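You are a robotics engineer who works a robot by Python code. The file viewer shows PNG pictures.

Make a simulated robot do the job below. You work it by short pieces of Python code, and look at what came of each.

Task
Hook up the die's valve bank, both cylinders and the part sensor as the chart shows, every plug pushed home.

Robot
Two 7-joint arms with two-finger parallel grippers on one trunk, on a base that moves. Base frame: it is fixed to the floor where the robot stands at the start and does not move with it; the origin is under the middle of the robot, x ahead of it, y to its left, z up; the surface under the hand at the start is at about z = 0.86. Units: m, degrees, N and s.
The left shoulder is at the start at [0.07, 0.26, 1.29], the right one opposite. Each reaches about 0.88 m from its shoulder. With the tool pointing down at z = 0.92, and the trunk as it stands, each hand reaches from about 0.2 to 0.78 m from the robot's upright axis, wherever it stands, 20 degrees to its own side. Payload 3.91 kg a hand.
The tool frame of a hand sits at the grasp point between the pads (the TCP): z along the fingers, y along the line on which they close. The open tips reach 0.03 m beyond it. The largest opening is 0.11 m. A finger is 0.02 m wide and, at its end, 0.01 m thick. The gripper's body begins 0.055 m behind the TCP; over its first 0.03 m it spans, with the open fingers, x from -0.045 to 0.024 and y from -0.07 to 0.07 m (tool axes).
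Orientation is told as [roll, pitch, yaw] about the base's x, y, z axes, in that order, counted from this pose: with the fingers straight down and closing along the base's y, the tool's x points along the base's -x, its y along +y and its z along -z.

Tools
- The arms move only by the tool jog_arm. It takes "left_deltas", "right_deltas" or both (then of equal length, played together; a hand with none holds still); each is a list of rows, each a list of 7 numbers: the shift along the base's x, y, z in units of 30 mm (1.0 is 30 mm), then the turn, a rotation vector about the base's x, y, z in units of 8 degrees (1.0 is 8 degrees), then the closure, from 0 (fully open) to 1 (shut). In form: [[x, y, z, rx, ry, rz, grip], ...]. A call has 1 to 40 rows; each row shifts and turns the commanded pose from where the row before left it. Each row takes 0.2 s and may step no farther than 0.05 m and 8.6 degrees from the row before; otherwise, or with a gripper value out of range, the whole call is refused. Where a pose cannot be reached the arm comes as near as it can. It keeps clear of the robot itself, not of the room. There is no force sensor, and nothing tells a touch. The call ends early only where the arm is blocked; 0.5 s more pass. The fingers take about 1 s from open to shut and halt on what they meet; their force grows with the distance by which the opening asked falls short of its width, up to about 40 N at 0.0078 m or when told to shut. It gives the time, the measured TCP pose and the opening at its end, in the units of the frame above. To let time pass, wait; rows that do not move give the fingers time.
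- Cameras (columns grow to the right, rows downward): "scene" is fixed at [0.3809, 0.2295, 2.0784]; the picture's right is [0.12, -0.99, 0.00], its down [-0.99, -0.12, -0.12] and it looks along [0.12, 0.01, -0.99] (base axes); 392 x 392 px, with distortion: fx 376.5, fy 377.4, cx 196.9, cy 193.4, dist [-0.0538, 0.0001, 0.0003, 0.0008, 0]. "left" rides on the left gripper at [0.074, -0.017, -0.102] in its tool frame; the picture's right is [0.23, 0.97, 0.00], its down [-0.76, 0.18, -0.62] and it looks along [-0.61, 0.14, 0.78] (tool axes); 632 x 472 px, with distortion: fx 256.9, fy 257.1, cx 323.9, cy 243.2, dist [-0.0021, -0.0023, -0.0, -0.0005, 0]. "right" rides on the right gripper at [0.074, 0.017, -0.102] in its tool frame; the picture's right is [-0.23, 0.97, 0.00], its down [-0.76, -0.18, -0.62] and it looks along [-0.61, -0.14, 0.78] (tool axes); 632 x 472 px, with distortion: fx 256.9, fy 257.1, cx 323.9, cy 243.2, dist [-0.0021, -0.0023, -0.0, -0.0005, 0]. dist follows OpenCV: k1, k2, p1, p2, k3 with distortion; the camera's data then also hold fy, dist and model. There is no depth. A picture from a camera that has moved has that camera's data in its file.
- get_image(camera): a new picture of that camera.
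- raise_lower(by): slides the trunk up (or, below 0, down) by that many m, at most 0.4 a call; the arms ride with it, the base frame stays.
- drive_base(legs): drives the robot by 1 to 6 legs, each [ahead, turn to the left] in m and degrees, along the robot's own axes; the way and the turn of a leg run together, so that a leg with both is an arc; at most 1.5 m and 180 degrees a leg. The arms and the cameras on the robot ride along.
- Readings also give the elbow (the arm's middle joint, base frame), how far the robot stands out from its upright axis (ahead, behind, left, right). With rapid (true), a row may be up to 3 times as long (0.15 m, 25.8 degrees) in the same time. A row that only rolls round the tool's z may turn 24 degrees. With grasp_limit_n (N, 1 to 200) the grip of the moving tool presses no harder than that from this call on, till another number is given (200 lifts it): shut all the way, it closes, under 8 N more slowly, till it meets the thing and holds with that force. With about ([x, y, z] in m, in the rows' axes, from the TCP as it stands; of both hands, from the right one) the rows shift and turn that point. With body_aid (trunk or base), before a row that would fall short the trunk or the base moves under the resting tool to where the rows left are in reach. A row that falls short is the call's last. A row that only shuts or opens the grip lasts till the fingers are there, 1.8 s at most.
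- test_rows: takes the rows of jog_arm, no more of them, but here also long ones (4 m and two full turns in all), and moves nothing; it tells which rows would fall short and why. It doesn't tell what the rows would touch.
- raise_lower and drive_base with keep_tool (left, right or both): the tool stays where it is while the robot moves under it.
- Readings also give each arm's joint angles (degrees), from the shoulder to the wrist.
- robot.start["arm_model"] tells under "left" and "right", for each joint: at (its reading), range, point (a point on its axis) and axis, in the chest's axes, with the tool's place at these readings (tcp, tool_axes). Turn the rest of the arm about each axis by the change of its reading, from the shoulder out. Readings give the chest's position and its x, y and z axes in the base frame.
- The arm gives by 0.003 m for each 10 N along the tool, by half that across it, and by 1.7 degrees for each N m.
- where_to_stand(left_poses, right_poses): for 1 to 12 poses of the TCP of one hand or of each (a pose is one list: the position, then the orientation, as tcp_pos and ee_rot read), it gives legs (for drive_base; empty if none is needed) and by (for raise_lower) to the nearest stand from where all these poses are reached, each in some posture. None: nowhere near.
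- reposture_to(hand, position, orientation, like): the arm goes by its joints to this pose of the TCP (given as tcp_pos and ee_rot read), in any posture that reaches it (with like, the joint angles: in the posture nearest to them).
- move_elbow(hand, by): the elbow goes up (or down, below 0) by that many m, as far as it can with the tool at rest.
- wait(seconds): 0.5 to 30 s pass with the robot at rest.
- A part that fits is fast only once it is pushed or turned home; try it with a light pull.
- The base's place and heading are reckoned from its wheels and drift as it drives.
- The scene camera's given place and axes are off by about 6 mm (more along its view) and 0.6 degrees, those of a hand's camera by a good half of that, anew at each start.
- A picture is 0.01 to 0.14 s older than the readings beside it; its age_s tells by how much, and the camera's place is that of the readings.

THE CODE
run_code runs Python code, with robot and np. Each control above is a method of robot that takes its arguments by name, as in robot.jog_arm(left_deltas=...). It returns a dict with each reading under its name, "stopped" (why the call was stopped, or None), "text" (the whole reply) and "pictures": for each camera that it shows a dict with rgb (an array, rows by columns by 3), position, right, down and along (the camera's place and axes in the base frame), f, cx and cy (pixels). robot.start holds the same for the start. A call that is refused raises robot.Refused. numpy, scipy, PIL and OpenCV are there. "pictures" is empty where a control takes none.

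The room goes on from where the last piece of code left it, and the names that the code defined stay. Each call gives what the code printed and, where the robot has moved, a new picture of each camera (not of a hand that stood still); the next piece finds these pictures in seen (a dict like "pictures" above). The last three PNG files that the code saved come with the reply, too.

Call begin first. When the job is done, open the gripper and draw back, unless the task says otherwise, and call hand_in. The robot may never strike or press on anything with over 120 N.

Request:
begin()

```text
The code runs in /workdir/runs/start0.
time: 0.0
left_tcp_pos: [0.5325, 0.3789, 1.195]
left_ee_rot: [-0.1, -0.1, 0.1]
left_gripper_width: 0.11
left_joint angles: [128.2, 41.2, -122.0, 93.0, -83.6, 27.4, 135.4]
left_elbow: [0.317, 0.4885, 1.4634]
right_tcp_pos: [0.4555, -0.04, 1.2371]
right_ee_rot: [0.0, 0.1, 0.0]
right_gripper_width: 0.11
right_joint angles: [132.4, 5.8, -107.8, 102.3, -67.5, 38.4, -172.5]
right_elbow: [0.3587, -0.2698, 1.538]
trunk travel left (down, up): [-0.8, 0.14]
robot x, y, heading: [-0.0011, -0.0019, 0.2]
stands out: [0.588, 0.284, 0.573, 0.335]
chest position: [0.0001, -0.0002, 1.2904]
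chest axes: [[1.0, 0.0, -0.0002], [0.0, 1.0, -0.0002], [0.0002, 0.0002, 1.0]]
at 0 s; pictures: scene, right, left
```

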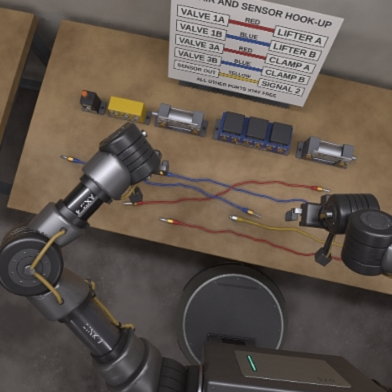

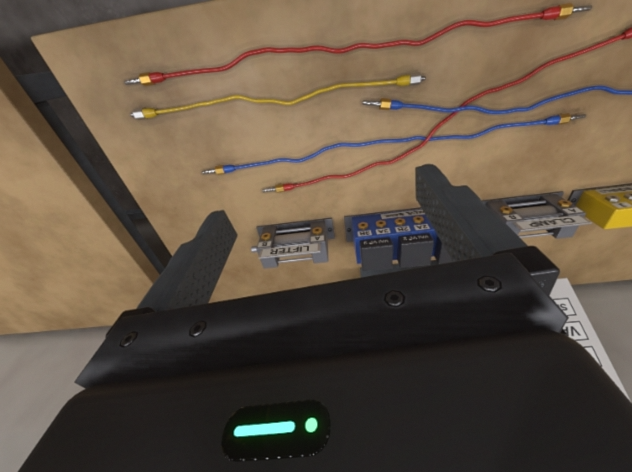

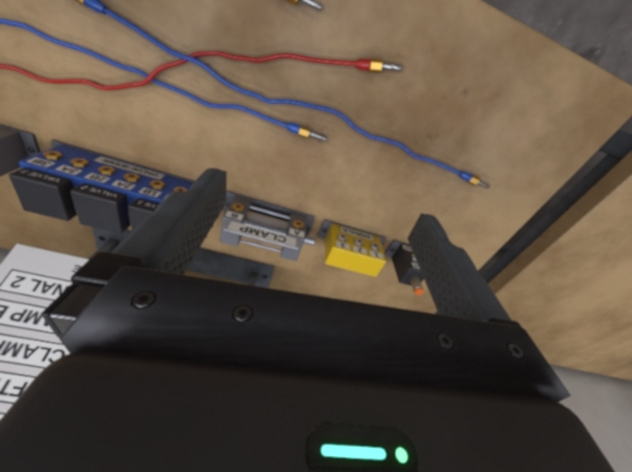

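```python
import numpy as np, cv2, time
from PIL import Image
print(robot.start.keys())
for k,v in robot.start['pictures'].items():
    print(k,{a:(b if a!='rgb' else b.shape) for a,b in v.items()})
print(robot.start['arm_model'])
P0=robot.start['pictures']
im=Image.fromarray(P0['scene']['rgb']).resize((1176,1176),Image.LANCZOS); im.save('s0.png')
```

```text
dict_keys(['stopped', 'text', 'time', 'left_tcp_pos', 'left_ee_rot', 'left_gripper_width', 'left_joint angles', 'left_elbow', 'right_tcp_pos', 'right_ee_rot', 'right_gripper_width', 'right_joint angles', 'right_elbow', 'trunk travel left (down, up)', 'robot x, y, heading', 'stands out', 'chest position', 'chest axes', 'pictures', 'arm_model'])
scene {'position': array([0.3809, 0.2295, 2.0784]), 'right': array([ 0.1193, -0.9929,  0.    ]), 'down': array([-0.9859, -0.1184, -0.1179]), 'along': array([ 0.117 ,  0.0141, -0.993 ]), 'f': 376.5, 'cx': 196.9, 'cy': 193.4, 'fy': 377.4, 'dist': array([-0.0538,  0.0001,  0.0003,  0.0008,  0.    ]), 'model': 'radial', 'age_s': 0.03, 'rgb': (392, 392, 3)}
right {'position': array([ 0.3823, -0.0225,  1.3392]), 'right': array([2.284e-01, 9.736e-01, 8.000e-04]), 'down': array([ 0.7618, -0.1792,  0.6225]), 'along': array([ 0.6062, -0.1415, -0.7826]), 'f': 256.9, 'cx': 323.9, 'cy': 243.2, 'fy': 257.1, 'dist': array([-0.0021, -0.0023, -0.    , -0.0005,  0.    ]), 'model': 'radial', 'age_s': 0.028, 'rgb': (472, 632, 3)}
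left {'position': array([0.4602, 0.3597, 1.2988]), 'right': array([-2.292e-01,  9.733e-01, -7.000e-04]), 'down': array([0.7609, 0.1797, 0.6235]), 'along': array([ 0.6071,  0.1425, -0.7817]), 'f': 256.9, 'cx': 323.9, 'cy': 243.2, 'fy': 257.1, 'dist': array([-0.0021, -0.0023, -0.    , -0.0005,  0.    ]), 'model': 'radial', 'age_s': 0.022, 'rgb': (472, 632, 3)}
{'left': {'at': [128.17, 41.19, -122.04, 93.02, -83.65, 27.43, 135.38], 'range': [[-66.0, 170.0], [-23.0, 147.0], [-147.0, 147.0], [2.0, 144.0], [-84.0, 84.0], [-115.0, 115.0], [-172.0, 172.0]], 'point': [[0.0698, 0.1876, 0.0001], [0.0698, 0.26, 0.0001], [0.1369, 0.3347, 0.0529], [0.3174, 0.4894, 0.1739], [0.5074, 0.3528, 0.1658], [0.5329, 0.3778, 0.097], [0.533, 0.3778, 0.042]], 'axis': [[0.0, -1.0, -0.0002], [-0.6181, -0.0001, 0.7861], [-0.5915, -0.6585, -0.4652], [0.2494, 0.3993, -0.8823], [-0.6312, -0.6239, -0.4608], [-0.7024, 0.7118, -0.0017], [-0.0014, 0.0011, 1.0]], 'slides': [False, False, False, False, False, False, False], 'tcp': [0.5332, 0.3776, -0.093], 'tool_axes': [[-1.0, 0.0, -0.0014], [0.0, 1.0, -0.0011], [0.0014, -0.0011, -1.0]]}, 'right': {'at': [132.38, 5.84, -107.81, 102.33, -67.48, 38.37, -172.46], 'range': [[-66.0, 170.0], [-23.0, 147.0], [-147.0, 147.0], [2.0, 144.0], [-84.0, 84.0], [-115.0, 115.0], [-172.0, 172.0]], 'point': [[0.0698, -0.188, 0.0001], [0.0698, -0.2603, 0.0], [0.1532, -0.2719, 0.0762], [0.3564, -0.2695, 0.2489], [0.407, -0.0465, 0.1985], [0.4548, -0.0402, 0.1377], [0.4548, -0.0402, 0.0827]], 'axis': [[0.0, -1.0, -0.0002], [0.6742, 0.0001, -0.7386], [0.7347, -0.1019, 0.6707], [-0.6189, 0.3042, 0.7242], [0.7771, 0.1028, 0.6209], [-0.1314, 0.9913, 0.0003], [0.0002, 0.0004, -1.0]], 'slides': [False, False, False, False, False, False, False], 'tcp': [0.4548, -0.0401, -0.0523], 'tool_axes':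 [[-1.0, -0.0001, -0.0002], [-0.0001, 1.0, 0.0004], [0.0002, 0.0004, -1.0]]}}
at 0 s; pictures: s0.png
```

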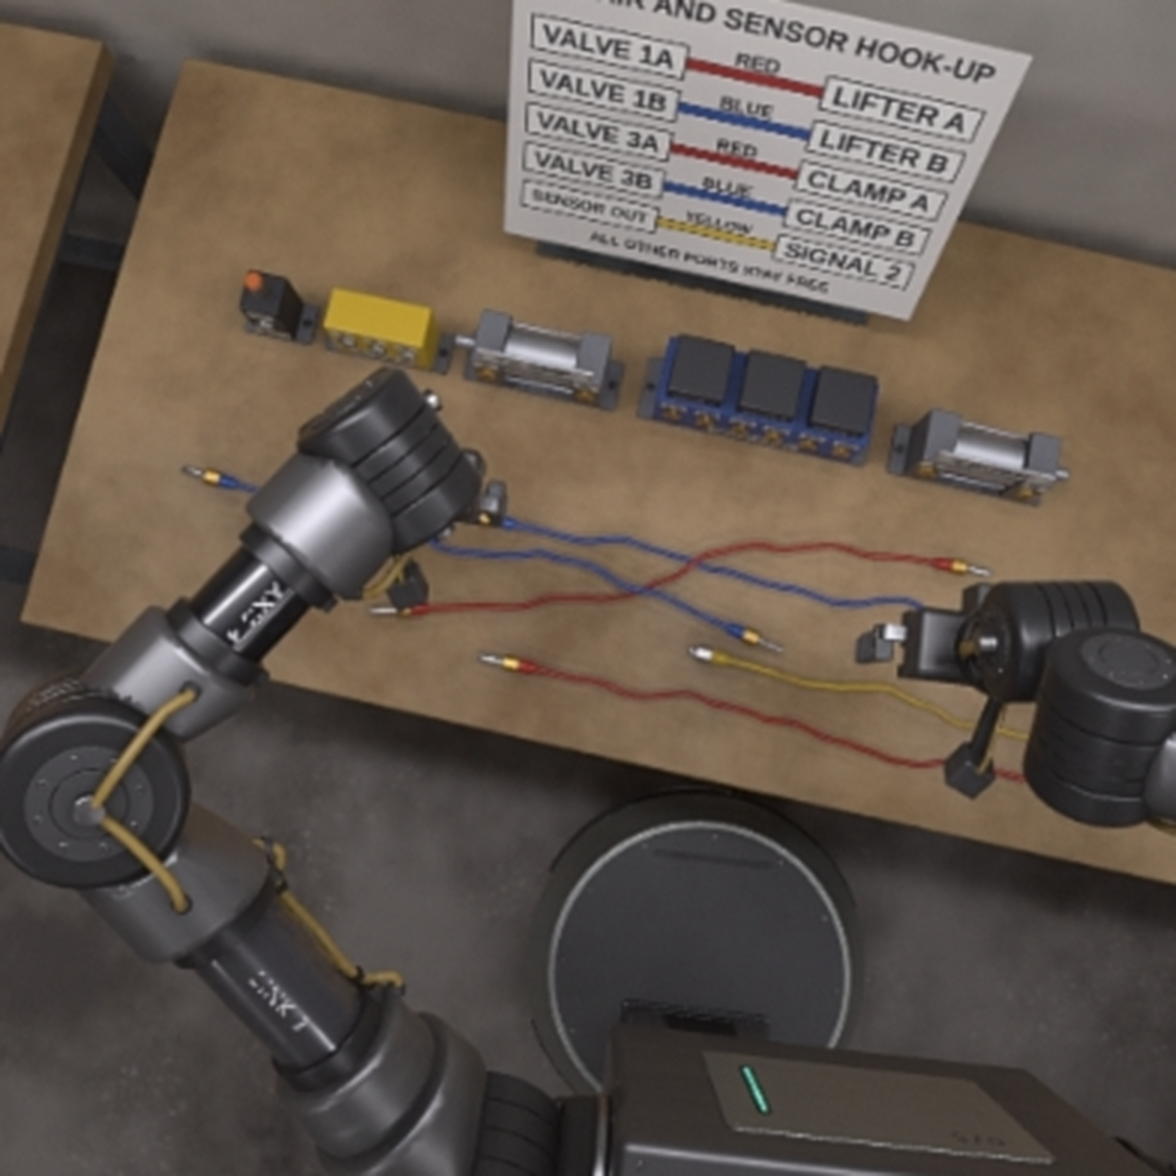

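```python
from scipy.spatial.transform import Rotation as Rot
from PIL import ImageDraw
np.set_printoptions(precision=4,suppress=True,linewidth=150)
R0=np.diag([-1.,1,-1])
def rpy2R(r): return Rot.from_euler('xyz',r,degrees=True).as_matrix()@R0
def R2rpy(R): return Rot.from_matrix(R@R0.T).as_euler('xyz',degrees=True)
def KD(p): return np.array([[p['f'],0,p['cx']],[0,p.get('fy',p['f']),p['cy']],[0,0,1.]]),np.array(p.get('dist',np.zeros(5)),float)
def camR(p): return np.array([p['right'],p['down'],p['along']],float).T
def ray(p,uv):
    K,D=KD(p)
    n=cv2.undistortPoints(np.array([[uv]],float),K,D)[0,0]
    d=camR(p)@np.array([n[0],n[1],1.]); return np.array(p['position'],float),d/np.linalg.norm(d)
def onz(p,uv,z):
    o,d=ray(p,uv); return o+d*(z-o[2])/d[2]
def proj(p,X):
    K,D=KD(p); X=np.atleast_2d(np.array(X,float))
    Xc=(X-p['position'])@camR(p)
    uv,_=cv2.projectPoints(Xc,np.zeros(3),np.zeros(3),K,D)
    return uv[:,0].squeeze()
def tri(obs):
    A=np.zeros((3,3));b=np.zeros(3);rs=[]
    for p,uv in obs:
        o,d=ray(p,uv);M=np.eye(3)-np.outer(d,d);A+=M;b+=M@o;rs.append((o,M))
    X=np.linalg.solve(A,b)
    return X,[round(float(np.linalg.norm(M@(X-o))),4) for o,M in rs]
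S=P0['scene']
for n,uv in dict(v1a=(675,412),v3b=(840,450),lift1=(925,462),lift2=(1020,490),cl1=(487,372),cl2=(580,392),sig=(378,347),sens=(265,325)).items():
    print(n,onz(S,np.array(uv)/3,0.89))
for n,uv in dict(b1=(210,475),r1=(400,612),r2=(515,663),y=(705,655),b2=(752,637),r3=(958,567),tabNL=(22,622),tabFL=(188,62),tabNR=(1170,880),chartbase=(540,255),chartbase2=(865,322)).items():
    print(n,onz(S,np.array(uv)/3,0.865))
print(tri([(S,(958/3,567/3)),(P0['right'],(279,188))]))
print(tri([(S,(752/3,637/3)),(P0['right'],(386,104))]))
print(tri([(S,(210/3,475/3)),(P0['left'],(475,180))]))
print(tri([(S,(515/3,663/3)),(P0['right'],(566,11))]))
def crop(p,box,s=4,name='c.png',rot=False):
    im=Image.fromarray(p['rgb']).crop(box); im=im.resize((im.width*s,im.height*s),Image.BICUBIC)
    if rot: im=im.rotate(180)
    im.save(name)
crop(P0['right'],(230,190,632,300),3,'a.png',True)
crop(P0['left'],(0,120,460,310),3,'b.png',True)
```

```text
v1a [0.713  0.1778 0.89  ]
v3b [ 0.6929 -0.0035  0.89  ]
lift1 [ 0.6911 -0.0962  0.89  ]
lift2 [ 0.6732 -0.2013  0.89  ]
cl1 [0.733  0.3853 0.89  ]
cl2 [0.7228 0.2823 0.89  ]
sig [0.7471 0.5074 0.89  ]
sens [0.7577 0.635  0.89  ]
b1 [0.5895 0.6773 0.865 ]
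r1 [0.465  0.4472 0.865 ]
r2 [0.4256 0.3168 0.865 ]
y [0.4584 0.1152 0.865 ]
b2 [0.4836 0.067  0.865 ]
r3 [ 0.586  -0.1486  0.865 ]
tabNL [0.4042 0.8589 0.865 ]
tabFL [1.0717 0.7868 0.865 ]
tabNR [ 0.2786 -0.405   0.865 ]
chartbase [0.8822 0.3473 0.865 ]
chartbase2 [ 0.8486 -0.0232  0.865 ]
(array([ 0.585 , -0.1532,  0.8749]), [0.0074, 0.0074])
(array([0.4884, 0.0631, 0.8466]), [0.0035, 0.0035])
(array([0.5939, 0.6813, 0.8521]), [0.0023, 0.0023])
(array([0.4269, 0.3172, 0.857 ]), [0.0011, 0.0011])
at 0 s; pictures: a.png, b.png
```

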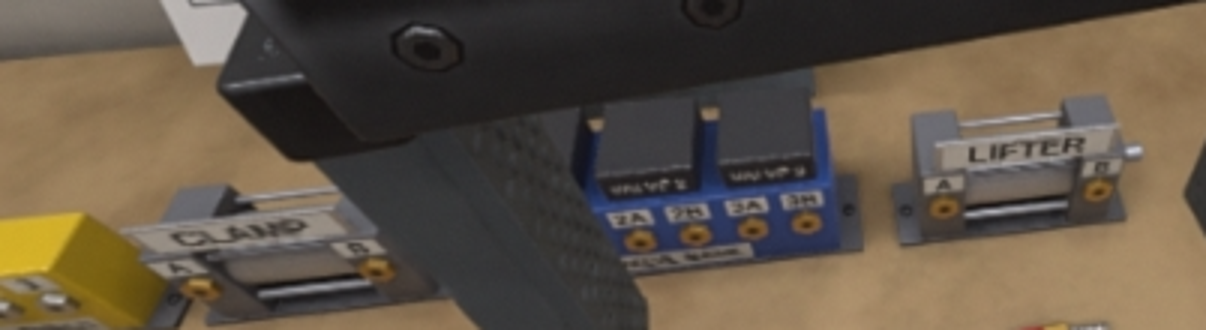

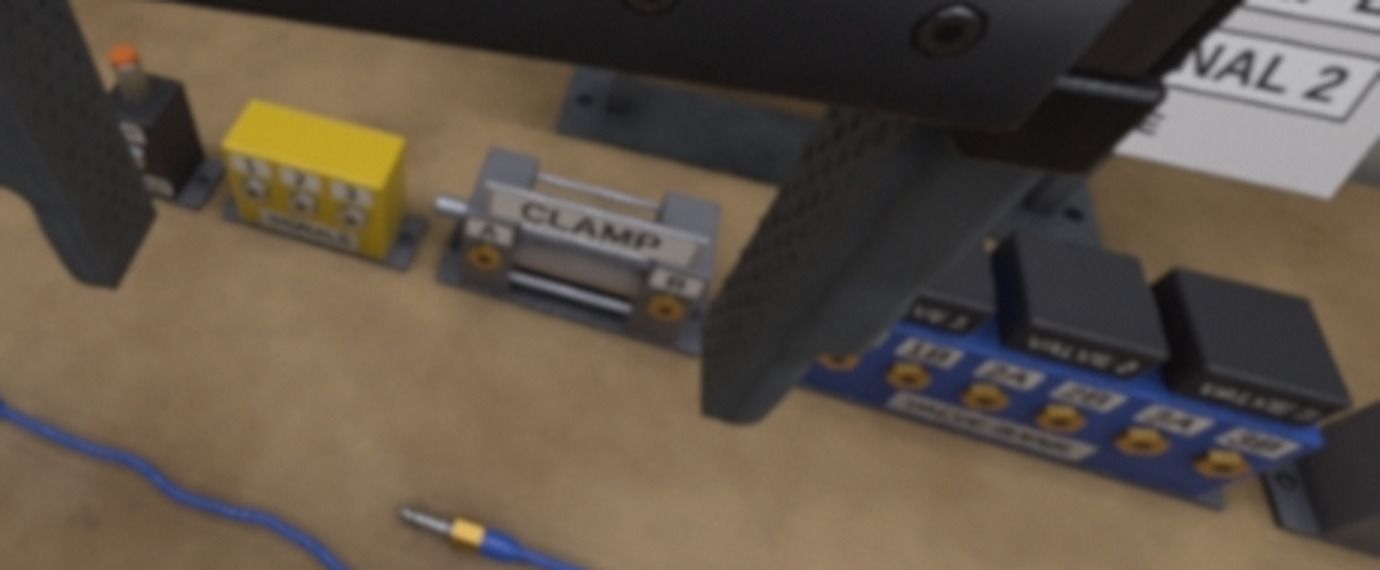

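```python
ST={'last':robot.start}
GR={'left':0.0,'right':0.0}
LOG=[]
def pose(h,r=None):
    r=r or ST['last']; return np.array(r[h+'_tcp_pos'],float),rpy2R(r[h+'_ee_rot'])
def mkrows(p0,R0_,p1,R1,g,step=0.025,ang=6.,n=None):
    dp=np.array(p1)-p0; rv=Rot.from_matrix(R1@R0_.T).as_rotvec(degrees=True)
    n=n or int(max(1,np.ceil(np.linalg.norm(dp)/step),np.ceil(np.linalg.norm(rv)/ang)))
    return [list(dp/n/0.03)+list(rv/n/8)+[g] for i in range(n)]
def show(r,h):
    print(h,'t=%.1f'%r['time'],'pos',np.array(r[h+'_tcp_pos']),'rot',r[h+'_ee_rot'],'w',r[h+'_gripper_width'],'q',r[h+'_joint angles'],'STOP:'+str(r['stopped']) if r['stopped'] else '')
def jog(h,rows,**kw):
    for i in range(0,len(rows),40):
        r=robot.jog_arm(**{h+'_deltas':[[float(x) for x in a] for a in rows[i:i+40]]},**kw); ST['last']=r
        GR[h]=rows[min(i+39,len(rows)-1)][6]
        if r['stopped']: break
    return r
def move(h,p=None,rpy=None,g=None,step=0.025,ang=6.,R=None,v=True,**kw):
    p0,Rc=pose(h)
    p=p0 if p is None else np.array(p,float)
    R1=R if R is not None else (Rc if rpy is None else rpy2R(rpy))
    g=GR[h] if g is None else g
    r=jog(h,mkrows(p0,Rc,p,R1,g,step,ang),**kw)
    if v: show(r,h)
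    return r
def test(h,wps):
    p0,Rc=pose(h);rows=[]
    for p,rpy in wps:
        R1=rpy2R(rpy); rows+=mkrows(p0,Rc,p,R1,GR[h],0.1,20); p0,Rc=np.array(p,float),R1
    r=robot.test_rows(**{h+'_deltas':[[float(x) for x in a] for a in rows]}); print(r['text']); return r
def snap(h,name=None):
    r=robot.get_image(camera=h); p=dict(r['pictures'][h])
    if h!='scene':
        if h+'_tcp_pos' in r: ST['last']=r
        p['tcp'],p['R']=pose(h); p['w']=ST['last'][h+'_gripper_width']
    p['cam']=h; LOG.append(p); p['id']=len(LOG)-1
    if name: Image.fromarray(p['rgb']).save(name)
    return p
test('right',[((0.60,0.05,0.97),(0,-20,-6))])
test('left',[((0.64,0.5,0.97),(0,-20,-6))])
r=robot.get_image(camera='right'); print(r['text']); print(r.keys())
```

```text
every row is in reach
every row is in reach
taken
dict_keys(['stopped', 'text', 'taken', 'pictures'])
at 0 s; pictures: scene
```

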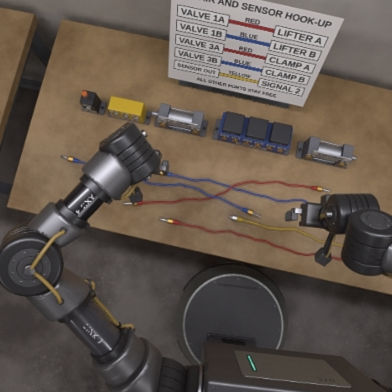

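```python
move('left',(0.64,0.55,0.98),(0,-20,-6))
move('right',(0.60,0.07,0.98),(0,-20,-6))
a=snap('right');b=snap('left')
print(a['position'],b['position'])
```

```text
left t=3.1 pos [0.6388 0.5488 0.9816] rot [0.3, -19.9, -5.9] w 0.11 q [98.4, 51.7, -124.2, 64.3, -47.0, 12.3, 103.5] 
right t=6.4 pos [0.5973 0.0713 0.9796] rot [-0.4, -20.0, -5.8] w 0.11 q [101.6, -20.4, -129.4, 66.1, -55.7, 6.6, -173.2] 
[0.4954 0.0999 1.0493] [0.5346 0.5415 1.0535]
at 6 s; pictures: scene, right, left
```

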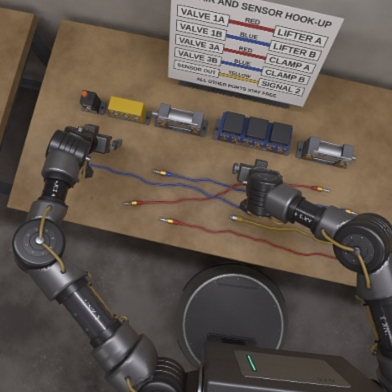

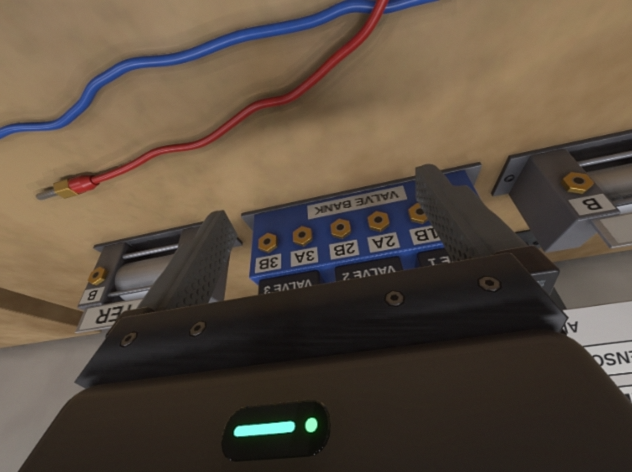

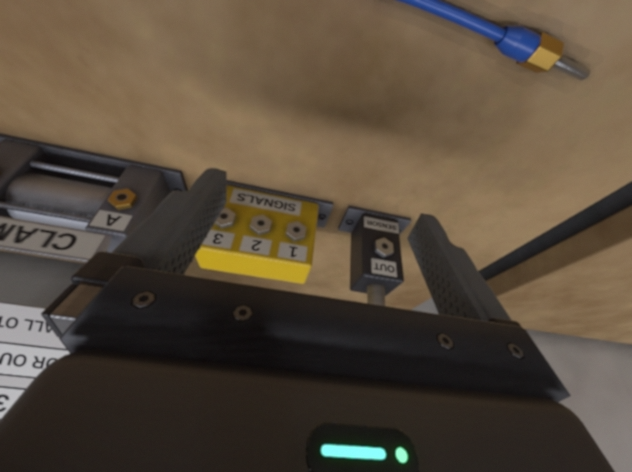

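```python
from scipy.optimize import least_squares
AM=robot.start['arm_model']
def chest(r=None):
    r=r or ST['last']; return np.array(r['chest position'],float),np.array(r['chest axes'],float).T
def fk(h,q,ch=None,full=False):
    m=AM[h];Rm=np.eye(3);t=np.zeros(3);pts=[];axs=[]
    for i in range(7):
        a=np.array(m['axis'][i]);a=a/np.linalg.norm(a);p=np.array(m['point'][i])
        pts.append(Rm@p+t);axs.append(Rm@a)
        Ri=Rot.from_rotvec(a*np.radians(q[i]-m['at'][i])).as_matrix()
        t=Rm@(p-Ri@p)+t;Rm=Rm@Ri
    c,Rc=ch or chest()
    P=c+Rc@(Rm@np.array(m['tcp'])+t);R=Rc@Rm@np.array(m['tool_axes']).T
    if full: return P,R,[c+Rc@x for x in pts],[Rc@x for x in axs]
    return P,R
for h in ('left','right'):
    P,R=fk(h,ST['last'][h+'_joint angles']);print(P,R2rpy(R),pose(h)[0],ST['last'][h+'_ee_rot'])
print(ST['last']['text'])
def ik(h,p,R,q0,ch=None,marg=2):
    lim=np.array(AM[h]['range']);lo=lim[:,0]+marg;hi=lim[:,1]-marg
    q=np.clip(np.array(q0,float),lo,hi)
    for it in range(60):
        P,Rq,pts,axs=fk(h,q,ch,True)
        e=np.r_[p-P,0.3*Rot.from_matrix(R@Rq.T).as_rotvec()]
        if np.linalg.norm(e)<3e-4: return q,True
        J=np.array([np.r_[np.cross(a,P-x),0.3*a] for a,x in zip(axs,pts)]).T
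        act=np.ones(7,bool)
        for k in range(3):
            Ja=J*act; dq=np.degrees(Ja.T@np.linalg.solve(Ja@Ja.T+1e-4*np.eye(6),e))
            bad=((q<=lo+1e-6)&(dq<0))|((q>=hi-1e-6)&(dq>0))
            if not (bad&act).any(): break
            act&=~bad
        dq*=min(1,25/(np.abs(dq).max()+1e-9)); q=np.clip(q+dq,lo,hi)
    return q,False
def sols(h,p,rpy,n=25,dz=0,seed=0):
    rng=np.random.default_rng(seed);lim=np.array(AM[h]['range']);out=[]
    c,Rc=chest();ch=(c+[0,0,dz],Rc)
    for i in range(n):
        q0=rng.uniform(lim[:,0],lim[:,1]); q0[:4]=np.array([100,30,-110,70])+rng.normal(0,35,4)
        q,ok=ik(h,np.array(p,float),rpy2R(rpy),q0,ch)
        if ok: out.append(np.r_[q,fk(h,q,ch,True)[2][3]])
    return np.array(sorted(out,key=lambda a:a[6]))
t=time.time()
np.set_printoptions(precision=2)
for h,p,rpy in [('left',(0.59,0.66,0.89),(0,-15,80)),('left',(0.465,0.43,0.89),(0,-15,88)),('left',(0.69,0.38,0.92),(0,-15,-6)),('right',(0.66,-0.2,0.92),(0,-15,-6))]:
    print(h,p,rpy);print(sols(h,p,rpy,16))
print(time.time()-t)
np.set_printoptions(precision=4)
```

```text
[0.641  0.5503 0.9843] [  0.3654 -19.7331  -5.9091] [0.6388 0.5491 0.9816] [0.3, -19.9, -5.9]
[0.5992 0.0713 0.9825] [ -0.3103 -20.0993  -5.979 ] [0.5973 0.0713 0.9796] [-0.4, -20.0, -5.8]
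time: 6.4
left_tcp_pos: [0.6388, 0.5491, 0.9816]
left_ee_rot: [0.3, -19.9, -5.9]
left_gripper_width: 0.11
left_joint angles: [98.4, 51.7, -124.2, 64.3, -47.0, 12.2, 103.5]
left_elbow: [0.3243, 0.541, 1.3061]
right_tcp_pos: [0.5973, 0.0713, 0.9796]
right_ee_rot: [-0.4, -20.0, -5.8]
right_gripper_width: 0.11
right_joint angles: [101.6, -20.4, -129.4, 66.1, -55.7, 6.6, -173.2]
right_elbow: [0.4157, -0.1045, 1.3394]
right joints allow a turn about the tool's z of: [360.0, 0.0]
trunk travel left (down, up): [-0.8, 0.14]
robot x, y, heading: [-0.0011, -0.0019, 0.2]
stands out: [0.665, 0.284, 0.623, 0.333]
chest position: [0.0016, 0.0008, 1.2916]
chest axes: [[1.0, 0.0, 0.0], [0.0, 1.0, -0.0001], [0.0, 0.0001, 1.0]]
left (0.59, 0.66, 0.89) (0, -15, 80)
[[  76.18   29.6   115.26   14.65   59.48   21.46  -63.29    0.37    0.47    1.2 ]
 [  50.09   24.86   14.37   36.5    42.5   -78.54    9.55    0.35    0.43    1.1 ]
 [  46.64   26.24   12.42   41.48   32.17  -82.78   20.57    0.34    0.43    1.08]
 [  47.19   36.54    6.79   37.14  -41.25  -79.17   90.21    0.31    0.49    1.11]
 [  70.34   37.58  -45.79    4.    -58.45  -39.61  116.5     0.37    0.47    1.21]
 [  65.72   40.2   -35.93   12.93  -59.37  -47.87  116.87    0.36    0.49    1.19]
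 [  76.59   34.41 -124.2    14.51  -59.5    21.52  164.38    0.39    0.45    1.2 ]]
left (0.465, 0.43, 0.89) (0, -15, 88)
[[  94.62   44.58 -131.5   102.76  -64.2   -13.39 -124.7     0.36    0.51    1.29]
 [  95.68   43.87 -133.62  102.94  -62.74  -12.85 -124.21    0.36    0.51    1.3 ]
 [ 100.68   39.55 -144.54  103.86  -54.59  -10.1  -121.4     0.37    0.49    1.32]
 [ 100.86   39.34 -144.99  103.88  -54.22   -9.97 -121.26    0.37    0.49    1.32]]
left (0.69, 0.38, 0.92) (0, -15, -6)
[[  75.28   -7.65   79.3    46.07   73.58  -26.16 -127.98    0.44    0.24    1.2 ]
 [  43.43    5.2     9.81   64.52   19.93  -94.02  -36.78    0.35    0.3     1.04]
 [  69.6    31.53  -63.14   46.63  -72.75  -23.68   88.27    0.39    0.44    1.19]
 [  70.62   31.83  -66.46   47.18  -71.92  -21.42   89.77    0.39    0.44    1.19]
 [  76.45   32.9   -84.35   50.54  -66.39  -10.04   98.19    0.4     0.44    1.22]
 [  76.98   32.98  -85.89   50.93  -65.82   -9.15   98.99    0.4     0.44    1.22]
 [  84.24   32.56 -106.55   55.2   -56.77    2.07  109.65    0.4     0.44    1.25]
 [  86.29   32.13 -112.3    56.46  -53.72    4.81  112.88    0.41    0.44    1.26]
 [  96.8    26.26 -145.     62.81  -31.27   16.93  133.73    0.42    0.41    1.31]]
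right (0.66, -0.2, 0.92) (0, -15, -6)
[[  37.94   -0.51  -18.33   75.96   31.18  -99.95   -7.92    0.33   -0.25    1.01]
 [  36.31   -1.58   -9.98   78.04    3.88  -99.68   11.83    0.32   -0.24    1.01]
 [  68.73   18.46  -66.81   61.62  -81.48  -35.5   129.48    0.42   -0.35    1.17]
 [  73.37   19.48  -78.5    63.72  -76.94  -27.43  134.18    0.42   -0.36    1.19]
 [  79.41   19.64  -92.9    66.29  -70.47  -18.26  140.27    0.43   -0.36    1.22]
 [  80.64   19.51  -95.78   66.78  -69.07  -16.52  141.54    0.43   -0.36    1.23]
 [  86.3    18.26 -109.03   69.2   -61.93   -9.    147.82    0.44   -0.35    1.26]
 [  96.69   12.24 -135.19   73.74  -44.09    3.3   162.3     0.45   -0.32    1.31]]
1.7629985809326172
at 6 s; pictures: none, as the robot has not moved
```

```python
def ikbest(h,p,rpy,dz=0,q3s=(-60,-40,-20,0,20,40,60)):
    c,Rc=chest();ch=(c+[0,0,dz],Rc);lim=np.array(AM[h]['range']);best=None
    for q3 in q3s:
      for q7 in (-80,0,80):
        q,ok=ik(h,np.array(p,float),rpy2R(rpy),[40,15,q3,70,0,-85,q7],ch)
        if ok and q[5]<-45:
            m=np.minimum(q-lim[:,0],lim[:,1]-q).min(); e=fk(h,q,ch,True)[2][3]
            if best is None or m>best[0]: best=(m,q,e)
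    return best
np.set_printoptions(precision=2)
L=[('left',(0.59,0.66,0.885),(0,-15,75)),('left',(0.465,0.43,0.885),(0,-15,88)),('left',(0.425,0.30,0.885),(0,-15,80)),('left',(0.6,0.32,0.885),(0,-15,80)),('left',(0.458,0.11,0.885),(0,-15,80)),
('left',(0.69,0.38,0.92),(0,-15,-6)),('left',(0.67,0.14,0.92),(0,-15,-6)),('left',(0.72,0.635,0.92),(0,-15,-6)),
('right',(0.586,-0.14,0.885),(0,-15,-100)),('right',(0.484,0.075,0.885),(0,-15,-115)),('right',(0.34,-0.29,0.885),(0,-15,-95)),('right',(0.53,-0.24,0.885),(0,-15,-95)),('right',(0.66,0.03,0.92),(0,-15,-6)),('right',(0.64,-0.2,0.92),(0,-15,-6))]
for dz in (0,0.08):
  print('dz',dz)
  for h,p,rpy in L:
    b=ikbest(h,p,rpy,dz,(-30,0,30)); print(h,p,rpy, None if b is None else (round(b[0]),b[1].round(),b[2]))
np.set_printoptions(precision=4)
```

```text
dz 0
left (0.59, 0.66, 0.885) (0, -15, 75) (32, array([ 52.,  24.,  19.,  34.,  47., -74.,  -2.]), array([0.36, 0.42, 1.1 ]))
left (0.465, 0.43, 0.885) (0, -15, 88) None
left (0.425, 0.3, 0.885) (0, -15, 80) None
left (0.6, 0.32, 0.885) (0, -15, 80) (5, array([  32.,   10.,  -13.,   81.,    2., -110.,   84.]), array([0.29, 0.32, 0.99]))
left (0.458, 0.11, 0.885) (0, -15, 80) None
left (0.69, 0.38, 0.92) (0, -15, -6) (24, array([ 47.,  10.,  20.,  57., -52., -91.,  24.]), array([0.36, 0.34, 1.06]))
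left (0.67, 0.14, 0.92) (0, -15, -6) (17, array([ 39.,  -6., -11.,  73.,   1., -97.,   6.]), array([0.33, 0.21, 1.02]))
left (0.72, 0.635, 0.92) (0, -15, -6) None
right (0.586, -0.14, 0.885) (0, -15, -100) None
right (0.484, 0.075, 0.885) (0, -15, -115) None
right (0.34, -0.29, 0.885) (0, -15, -95) None
right (0.53, -0.24, 0.885) (0, -15, -95) None
right (0.66, 0.03, 0.92) (0, -15, -6) (7, array([ 49., -16., -25.,  51., -26., -89.,  61.]), array([ 0.36, -0.14,  1.08]))
right (0.64, -0.2, 0.92) (0, -15, -6) (13, array([  33.,   -1.,   -9.,   84.,   -1., -102.,   15.]), array([ 0.3 , -0.24,  0.99]))
dz 0.08
left (0.59, 0.66, 0.885) (0, -15, 75) (20, array([ 47.,  31.,   7.,  22.,  -8., -65.,  55.]), array([0.33, 0.46, 1.18]))
left (0.465, 0.43, 0.885) (0, -15, 88) (11, array([   9.,   16.,    3.,   96.,    1., -104.,   82.]), array([0.16, 0.37, 1.02]))
left (0.425, 0.3, 0.885) (0, -15, 80) (6, array([   4.,   15.,  -16.,  108.,    1., -109.,   95.]), array([0.13, 0.35, 1.01]))
left (0.6, 0.32, 0.885) (0, -15, 80) (20, array([ 33.,   8., -24.,  64.,  45., -95.,  51.]), array([0.3 , 0.3 , 1.07]))
left (0.458, 0.11, 0.885) (0, -15, 80) (3, array([  18.,    1.,  -37.,   92.,   -6., -112.,  120.]), array([0.21, 0.25, 1.02]))
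left (0.69, 0.38, 0.92) (0, -15, -6) (39, array([ 45.,  16.,   4.,  45., -45., -72.,  26.]), array([0.35, 0.37, 1.14]))
left (0.67, 0.14, 0.92) (0, -15, -6) (21, array([ 40.,  -2., -12.,  58., -35., -81.,  41.]), array([0.34, 0.24, 1.1 ]))
left (0.72, 0.635, 0.92) (0, -15, -6) None
right (0.586, -0.14, 0.885) (0, -15, -100) (15, array([  39.,   -7.,  -39.,   50.,   52., -100.,   81.]), array([ 0.33, -0.19,  1.1 ]))
right (0.484, 0.075, 0.885) (0, -15, -115) None
right (0.34, -0.29, 0.885) (0, -15, -95) None
right (0.53, -0.24, 0.885) (0, -15, -95) (7, array([  23.,    7.,  -23.,   83.,    4., -108.,  109.]), array([ 0.24, -0.3 ,  1.04]))
right (0.66, 0.03, 0.92) (0, -15, -6) (7, array([ 51., -16., -33.,  35., -22., -73.,  62.]), array([ 0.37, -0.14,  1.16]))
right (0.64, -0.2, 0.92) (0, -15, -6) (24, array([ 32.,   1.,  -6.,  71., -35., -88.,  46.]), array([ 0.3 , -0.26,  1.07]))
at 6 s; pictures: none, as the robot has not moved
```

```python
def sheet(ps,name,s=1,rot=True,box=None,cols=2):
    ims=[]
    for p in ps:
        im=Image.fromarray(p['rgb'])
        if box: im=im.crop(box)
        im=im.resize((int(im.width*s),int(im.height*s)),Image.BICUBIC)
        if rot: im=im.rotate(180)
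        ImageDraw.Draw(im).text((4,4),str(p.get('id','')),fill=(0,255,0)); ims.append(im)
    w,h=ims[0].size;rows=(len(ims)+cols-1)//cols
    o=Image.new('RGB',(w*cols,h*rows))
    for i,im in enumerate(ims): o.paste(im,((i%cols)*w,(i//cols)*h))
    o.save(name)
VR=[a];VL=[b]
for p,r in [((0.62,0.07,0.945),(0,-35,-14)),((0.62,0.05,1.0),(0,0,-25)),((0.61,0.0,0.97),(0,-20,-45)),((0.60,-0.08,0.96),(0,-25,-35))]:
    res=move('right',p,r)
    if res['stopped']: break
    VR.append(snap('right'))
for p,r in [((0.67,0.56,0.95),(0,-35,0)),((0.66,0.50,1.0),(0,0,15)),((0.66,0.45,0.96),(0,-25,-35)),((0.64,0.33,0.95),(0,-30,-6))]:
    res=move('left',p,r)
    if res['stopped']: break
    VL.append(snap('left'))
sheet(VR[1:],'a.png',rot=False);sheet(VL[1:],'b.png',rot=False)
```

```text
right t=7.5 pos [0.6208 0.0687 0.946 ] rot [0.6, -34.9, -14.3] w 0.11 q [91.9, -23.6, -128.2, 58.7, -62.8, -13.7, -168.4] 
right t=9.5 pos [0.621  0.05   1.0018] rot [0.0, 0.0, -24.9] w 0.11 q [99.8, -23.5, -142.2, 42.7, -51.3, 45.1, -166.8] 
right t=11.0 pos [0.6105 0.0012 0.9693] rot [0.1, -20.1, -45.2] w 0.11 q [97.5, -19.3, -129.4, 57.0, -68.6, 11.2, -146.6] 
right t=12.3 pos [ 0.6015 -0.0816  0.9564] rot [0.3, -25.0, -35.0] w 0.11 q [99.0, -5.5, -127.7, 80.1, -66.2, -6.3, -148.5] 
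left t=13.5 pos [0.6702 0.5627 0.9498] rot [-0.5, -35.1, -0.2] w 0.11 q [89.3, 55.6, -120.4, 66.3, -26.9, 2.2, 107.7] 
left t=16.0 pos [0.6593 0.4971 0.9984] rot [0.4, -0.1, 14.8] w 0.11 q [93.8, 24.2, -140.3, 27.1, -66.6, 43.6, 115.6] 
left t=19.1 pos [0.6614 0.451  0.9603] rot [-0.4, -24.7, -34.6] w 0.11 q [92.8, 47.9, -118.9, 66.5, -40.7, 17.1, 82.4] 
left t=20.5 pos [0.6407 0.3295 0.9476] rot [0.4, -30.4, -6.2] w 0.11 q [87.8, 44.4, -110.3, 92.3, -44.5, -22.1, 126.4]
at 21 s; pictures: scene, right, left, a.png, b.png
```

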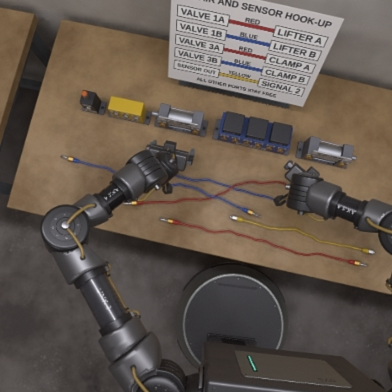

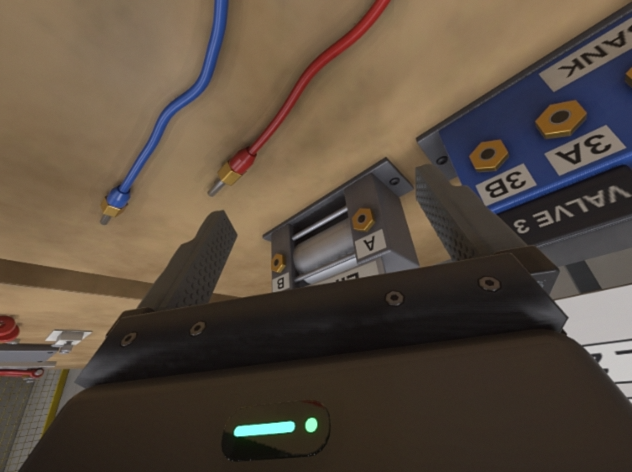

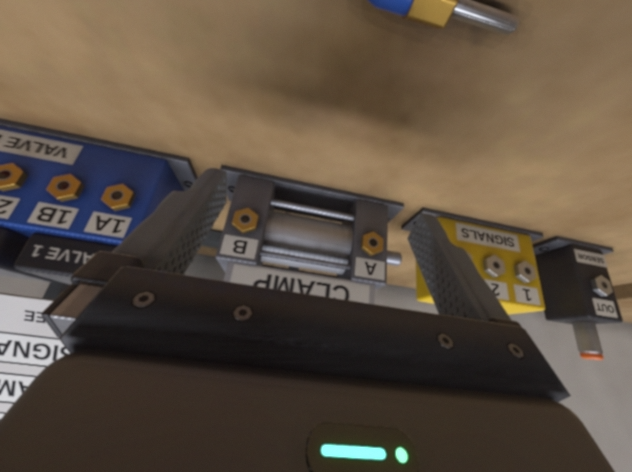

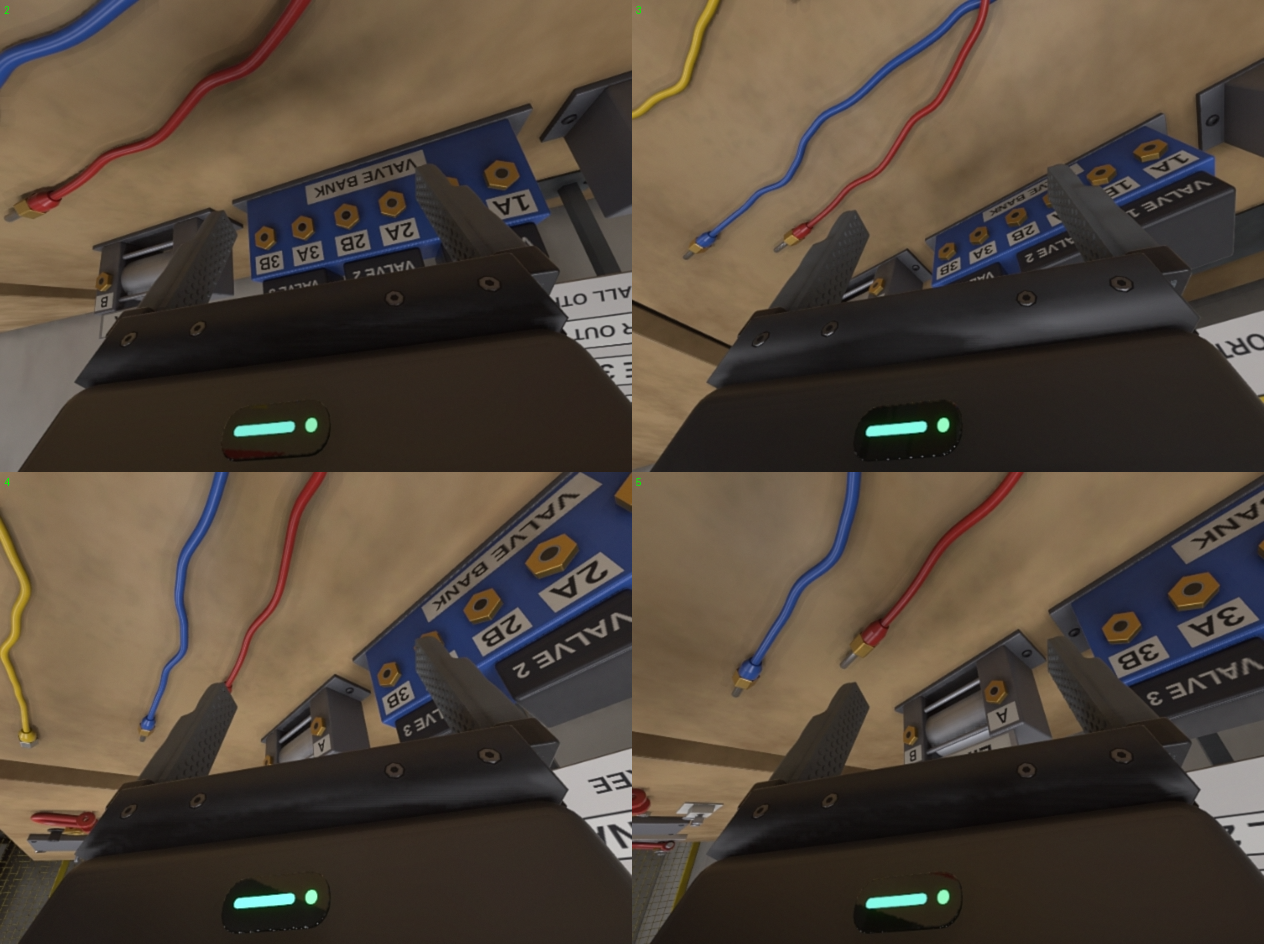

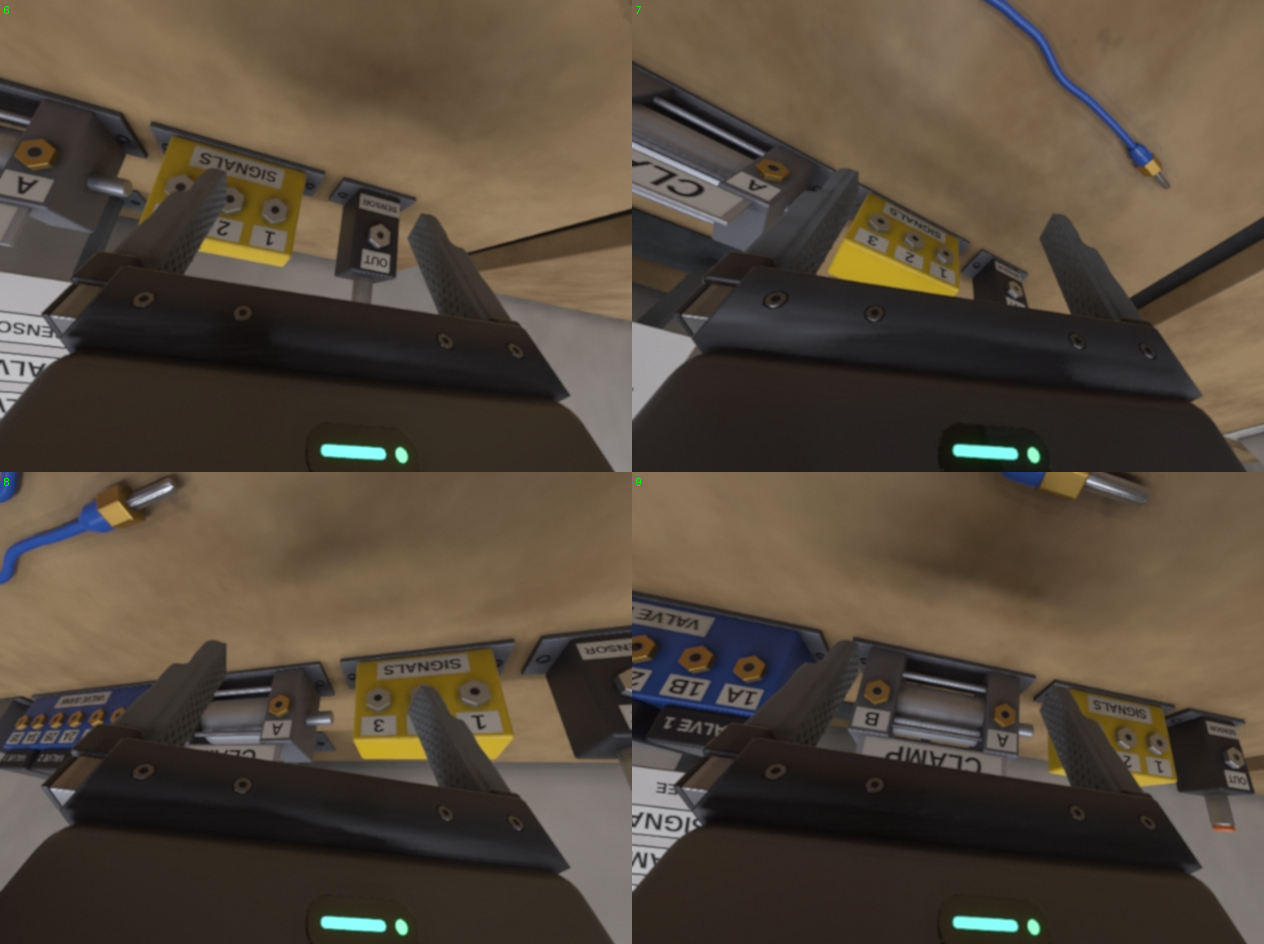

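```python
OBS={0:dict(V3B=(267,242),V3A=(302,235),V2B=(340,227),V2A=(378,220),CB=(577,182),LB=(97,275)),
1:dict(CA=(122,198),S3=(225,217),S2=(260,224),S1=(296,231),OUT=(385,246)),
2:dict(V3B=(264,237),V3A=(302,227),V2B=(346,216),V2A=(392,203),V1A=(502,174),LB=(103,282)),
3:dict(V3B=(315,250),V3A=(348,234),V2B=(384,216),V1B=(470,174),V1A=(520,150),LA=(247,287)),
4:dict(V3B=(388,201),V2B=(483,134),V2A=(553,83),LA=(319,255)),
5:dict(V3B=(489,154),V3A=(561,118),LA=(363,219),LB=(278,262)),
6:dict(CA=(35,153),S2=(229,200),S1=(274,210),OUT=(380,235)),
7:dict(CA=(141,170),S3=(248,225),S2=(281,241),S1=(311,256),OUT=(384,291)),
8:dict(CA=(279,234),S3=(378,227),S1=(475,219)),
9:dict(V1B=(64,186),V1A=(118,195),CB=(245,219),CA=(373,242),S2=(493,265),S1=(525,271),OUT=(603,286))}
from scipy import ndimage as ndi
def hole(p,uv,r=11,srch=3):
    U=6;x0,y0=int(round(uv[0]))-r,int(round(uv[1]))-r
    img=cv2.copyMakeBorder(p['rgb'],40,40,40,40,cv2.BORDER_REPLICATE)
    pa=img[y0+40:y0+2*r+41,x0+40:x0+2*r+41,0].astype(np.float32)
    pa=cv2.resize(pa,None,fx=U,fy=U,interpolation=cv2.INTER_CUBIC); sm=cv2.GaussianBlur(pa,(0,0),U*0.8)
    c=r*U+U//2;w=srch*U;sub=sm[c-w:c+w+1,c-w:c+w+1];iy,ix=np.unravel_index(sub.argmin(),sub.shape);iy+=c-w;ix+=c-w
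    lo=pa[iy,ix];hi=None
    for t in np.arange(lo+4,255,2):
        lab,_=ndi.label(pa<t);m=lab==lab[iy,ix]
        if m[0].any() or m[-1].any() or m[:,0].any() or m[:,-1].any(): hi=t;break
    t=lo+0.55*((hi or 255)-lo);lab,_=ndi.label(pa<t);m=ndi.binary_fill_holes(lab==lab[iy,ix])
    ys,xs=np.nonzero(m)
    return np.array([x0+(xs.mean()+.5)/U-.5,y0+(ys.mean()+.5)/U-.5]),np.sqrt(m.sum()/np.pi)/U
def tiles(items,name,r=14,U=5,cols=9):
    ims=[]
    for p,uv,lab in items:
        x0,y0=int(round(uv[0]))-r,int(round(uv[1]))-r
        im=Image.fromarray(p['rgb']).crop((x0,y0,x0+2*r+1,y0+2*r+1)).resize(((2*r+1)*U,)*2,Image.BICUBIC)
        d=ImageDraw.Draw(im);x,y=(uv[0]-x0+.5)*U,(uv[1]-y0+.5)*U
        d.ellipse((x-2,y-2,x+2,y+2),fill=(0,255,0));d.text((2,2),lab,fill=(255,255,255));ims.append(im)
    w=ims[0].width;o=Image.new('RGB',(w*cols,w*((len(ims)+cols-1)//cols)))
    for i,im in enumerate(ims): o.paste(im,((i%cols)*w,(i//cols)*w))
    o.save(name)
it=[]
for i,d in OBS.items():
    for k in d:
        uv,rad=hole(LOG[i],d[k]); d[k]=uv; it.append((LOG[i],uv,'%d %s %.1f'%(i,k,rad)))
tiles(it,'a.png')
names=sorted({k for d in OBS.values() for k in d})
PT={}
for k in names:
    ob=[(LOG[i],d[k]) for i,d in OBS.items() if k in d]
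    PT[k],e=tri(ob);print(k,PT[k],e)
```

```text
CA [0.7242 0.3743 0.9122] [0.0011, 0.0007, 0.0003, 0.0011, 0.0016]
CB [0.7152 0.2665 0.9076] [0.0015, 0.0015]
LA [ 0.6899 -0.1179  0.8972] [0.0052, 0.0059, 0.0009]
LB [ 0.664  -0.2134  0.9107] [0.0012, 0.0009, 0.0016]
OUT [0.7504 0.6188 0.9117] [0.0008, 0.0002, 0.0001, 0.001]
S1 [0.7408 0.5283 0.912 ] [0.0008, 0.0004, 0.0001, 0.0011, 0.0014]
S2 [0.7371 0.4945 0.9118] [0.0011, 0.0003, 0.0004, 0.0011]
S3 [0.7322 0.4609 0.914 ] [0.0003, 0.0001, 0.0004]
V1A [0.703  0.1723 0.9086] [0.0008, 0.0015, 0.0017]
V1B [0.699  0.1367 0.909 ] [0.0014, 0.0014]
V2A [0.6877 0.0982 0.9129] [0.0013, 0.0005, 0.0008]
V2B [0.6887 0.0628 0.9105] [0.001, 0.0002, 0.0009, 0.002]
V3A [0.6872 0.0242 0.9094] [0.0005, 0.0007, 0.0, 0.0012]
V3B [ 0.6835 -0.0113  0.9091] [0.001, 0.0012, 0.0007, 0.0023, 0.001]
at 21 s; pictures: a.png
```

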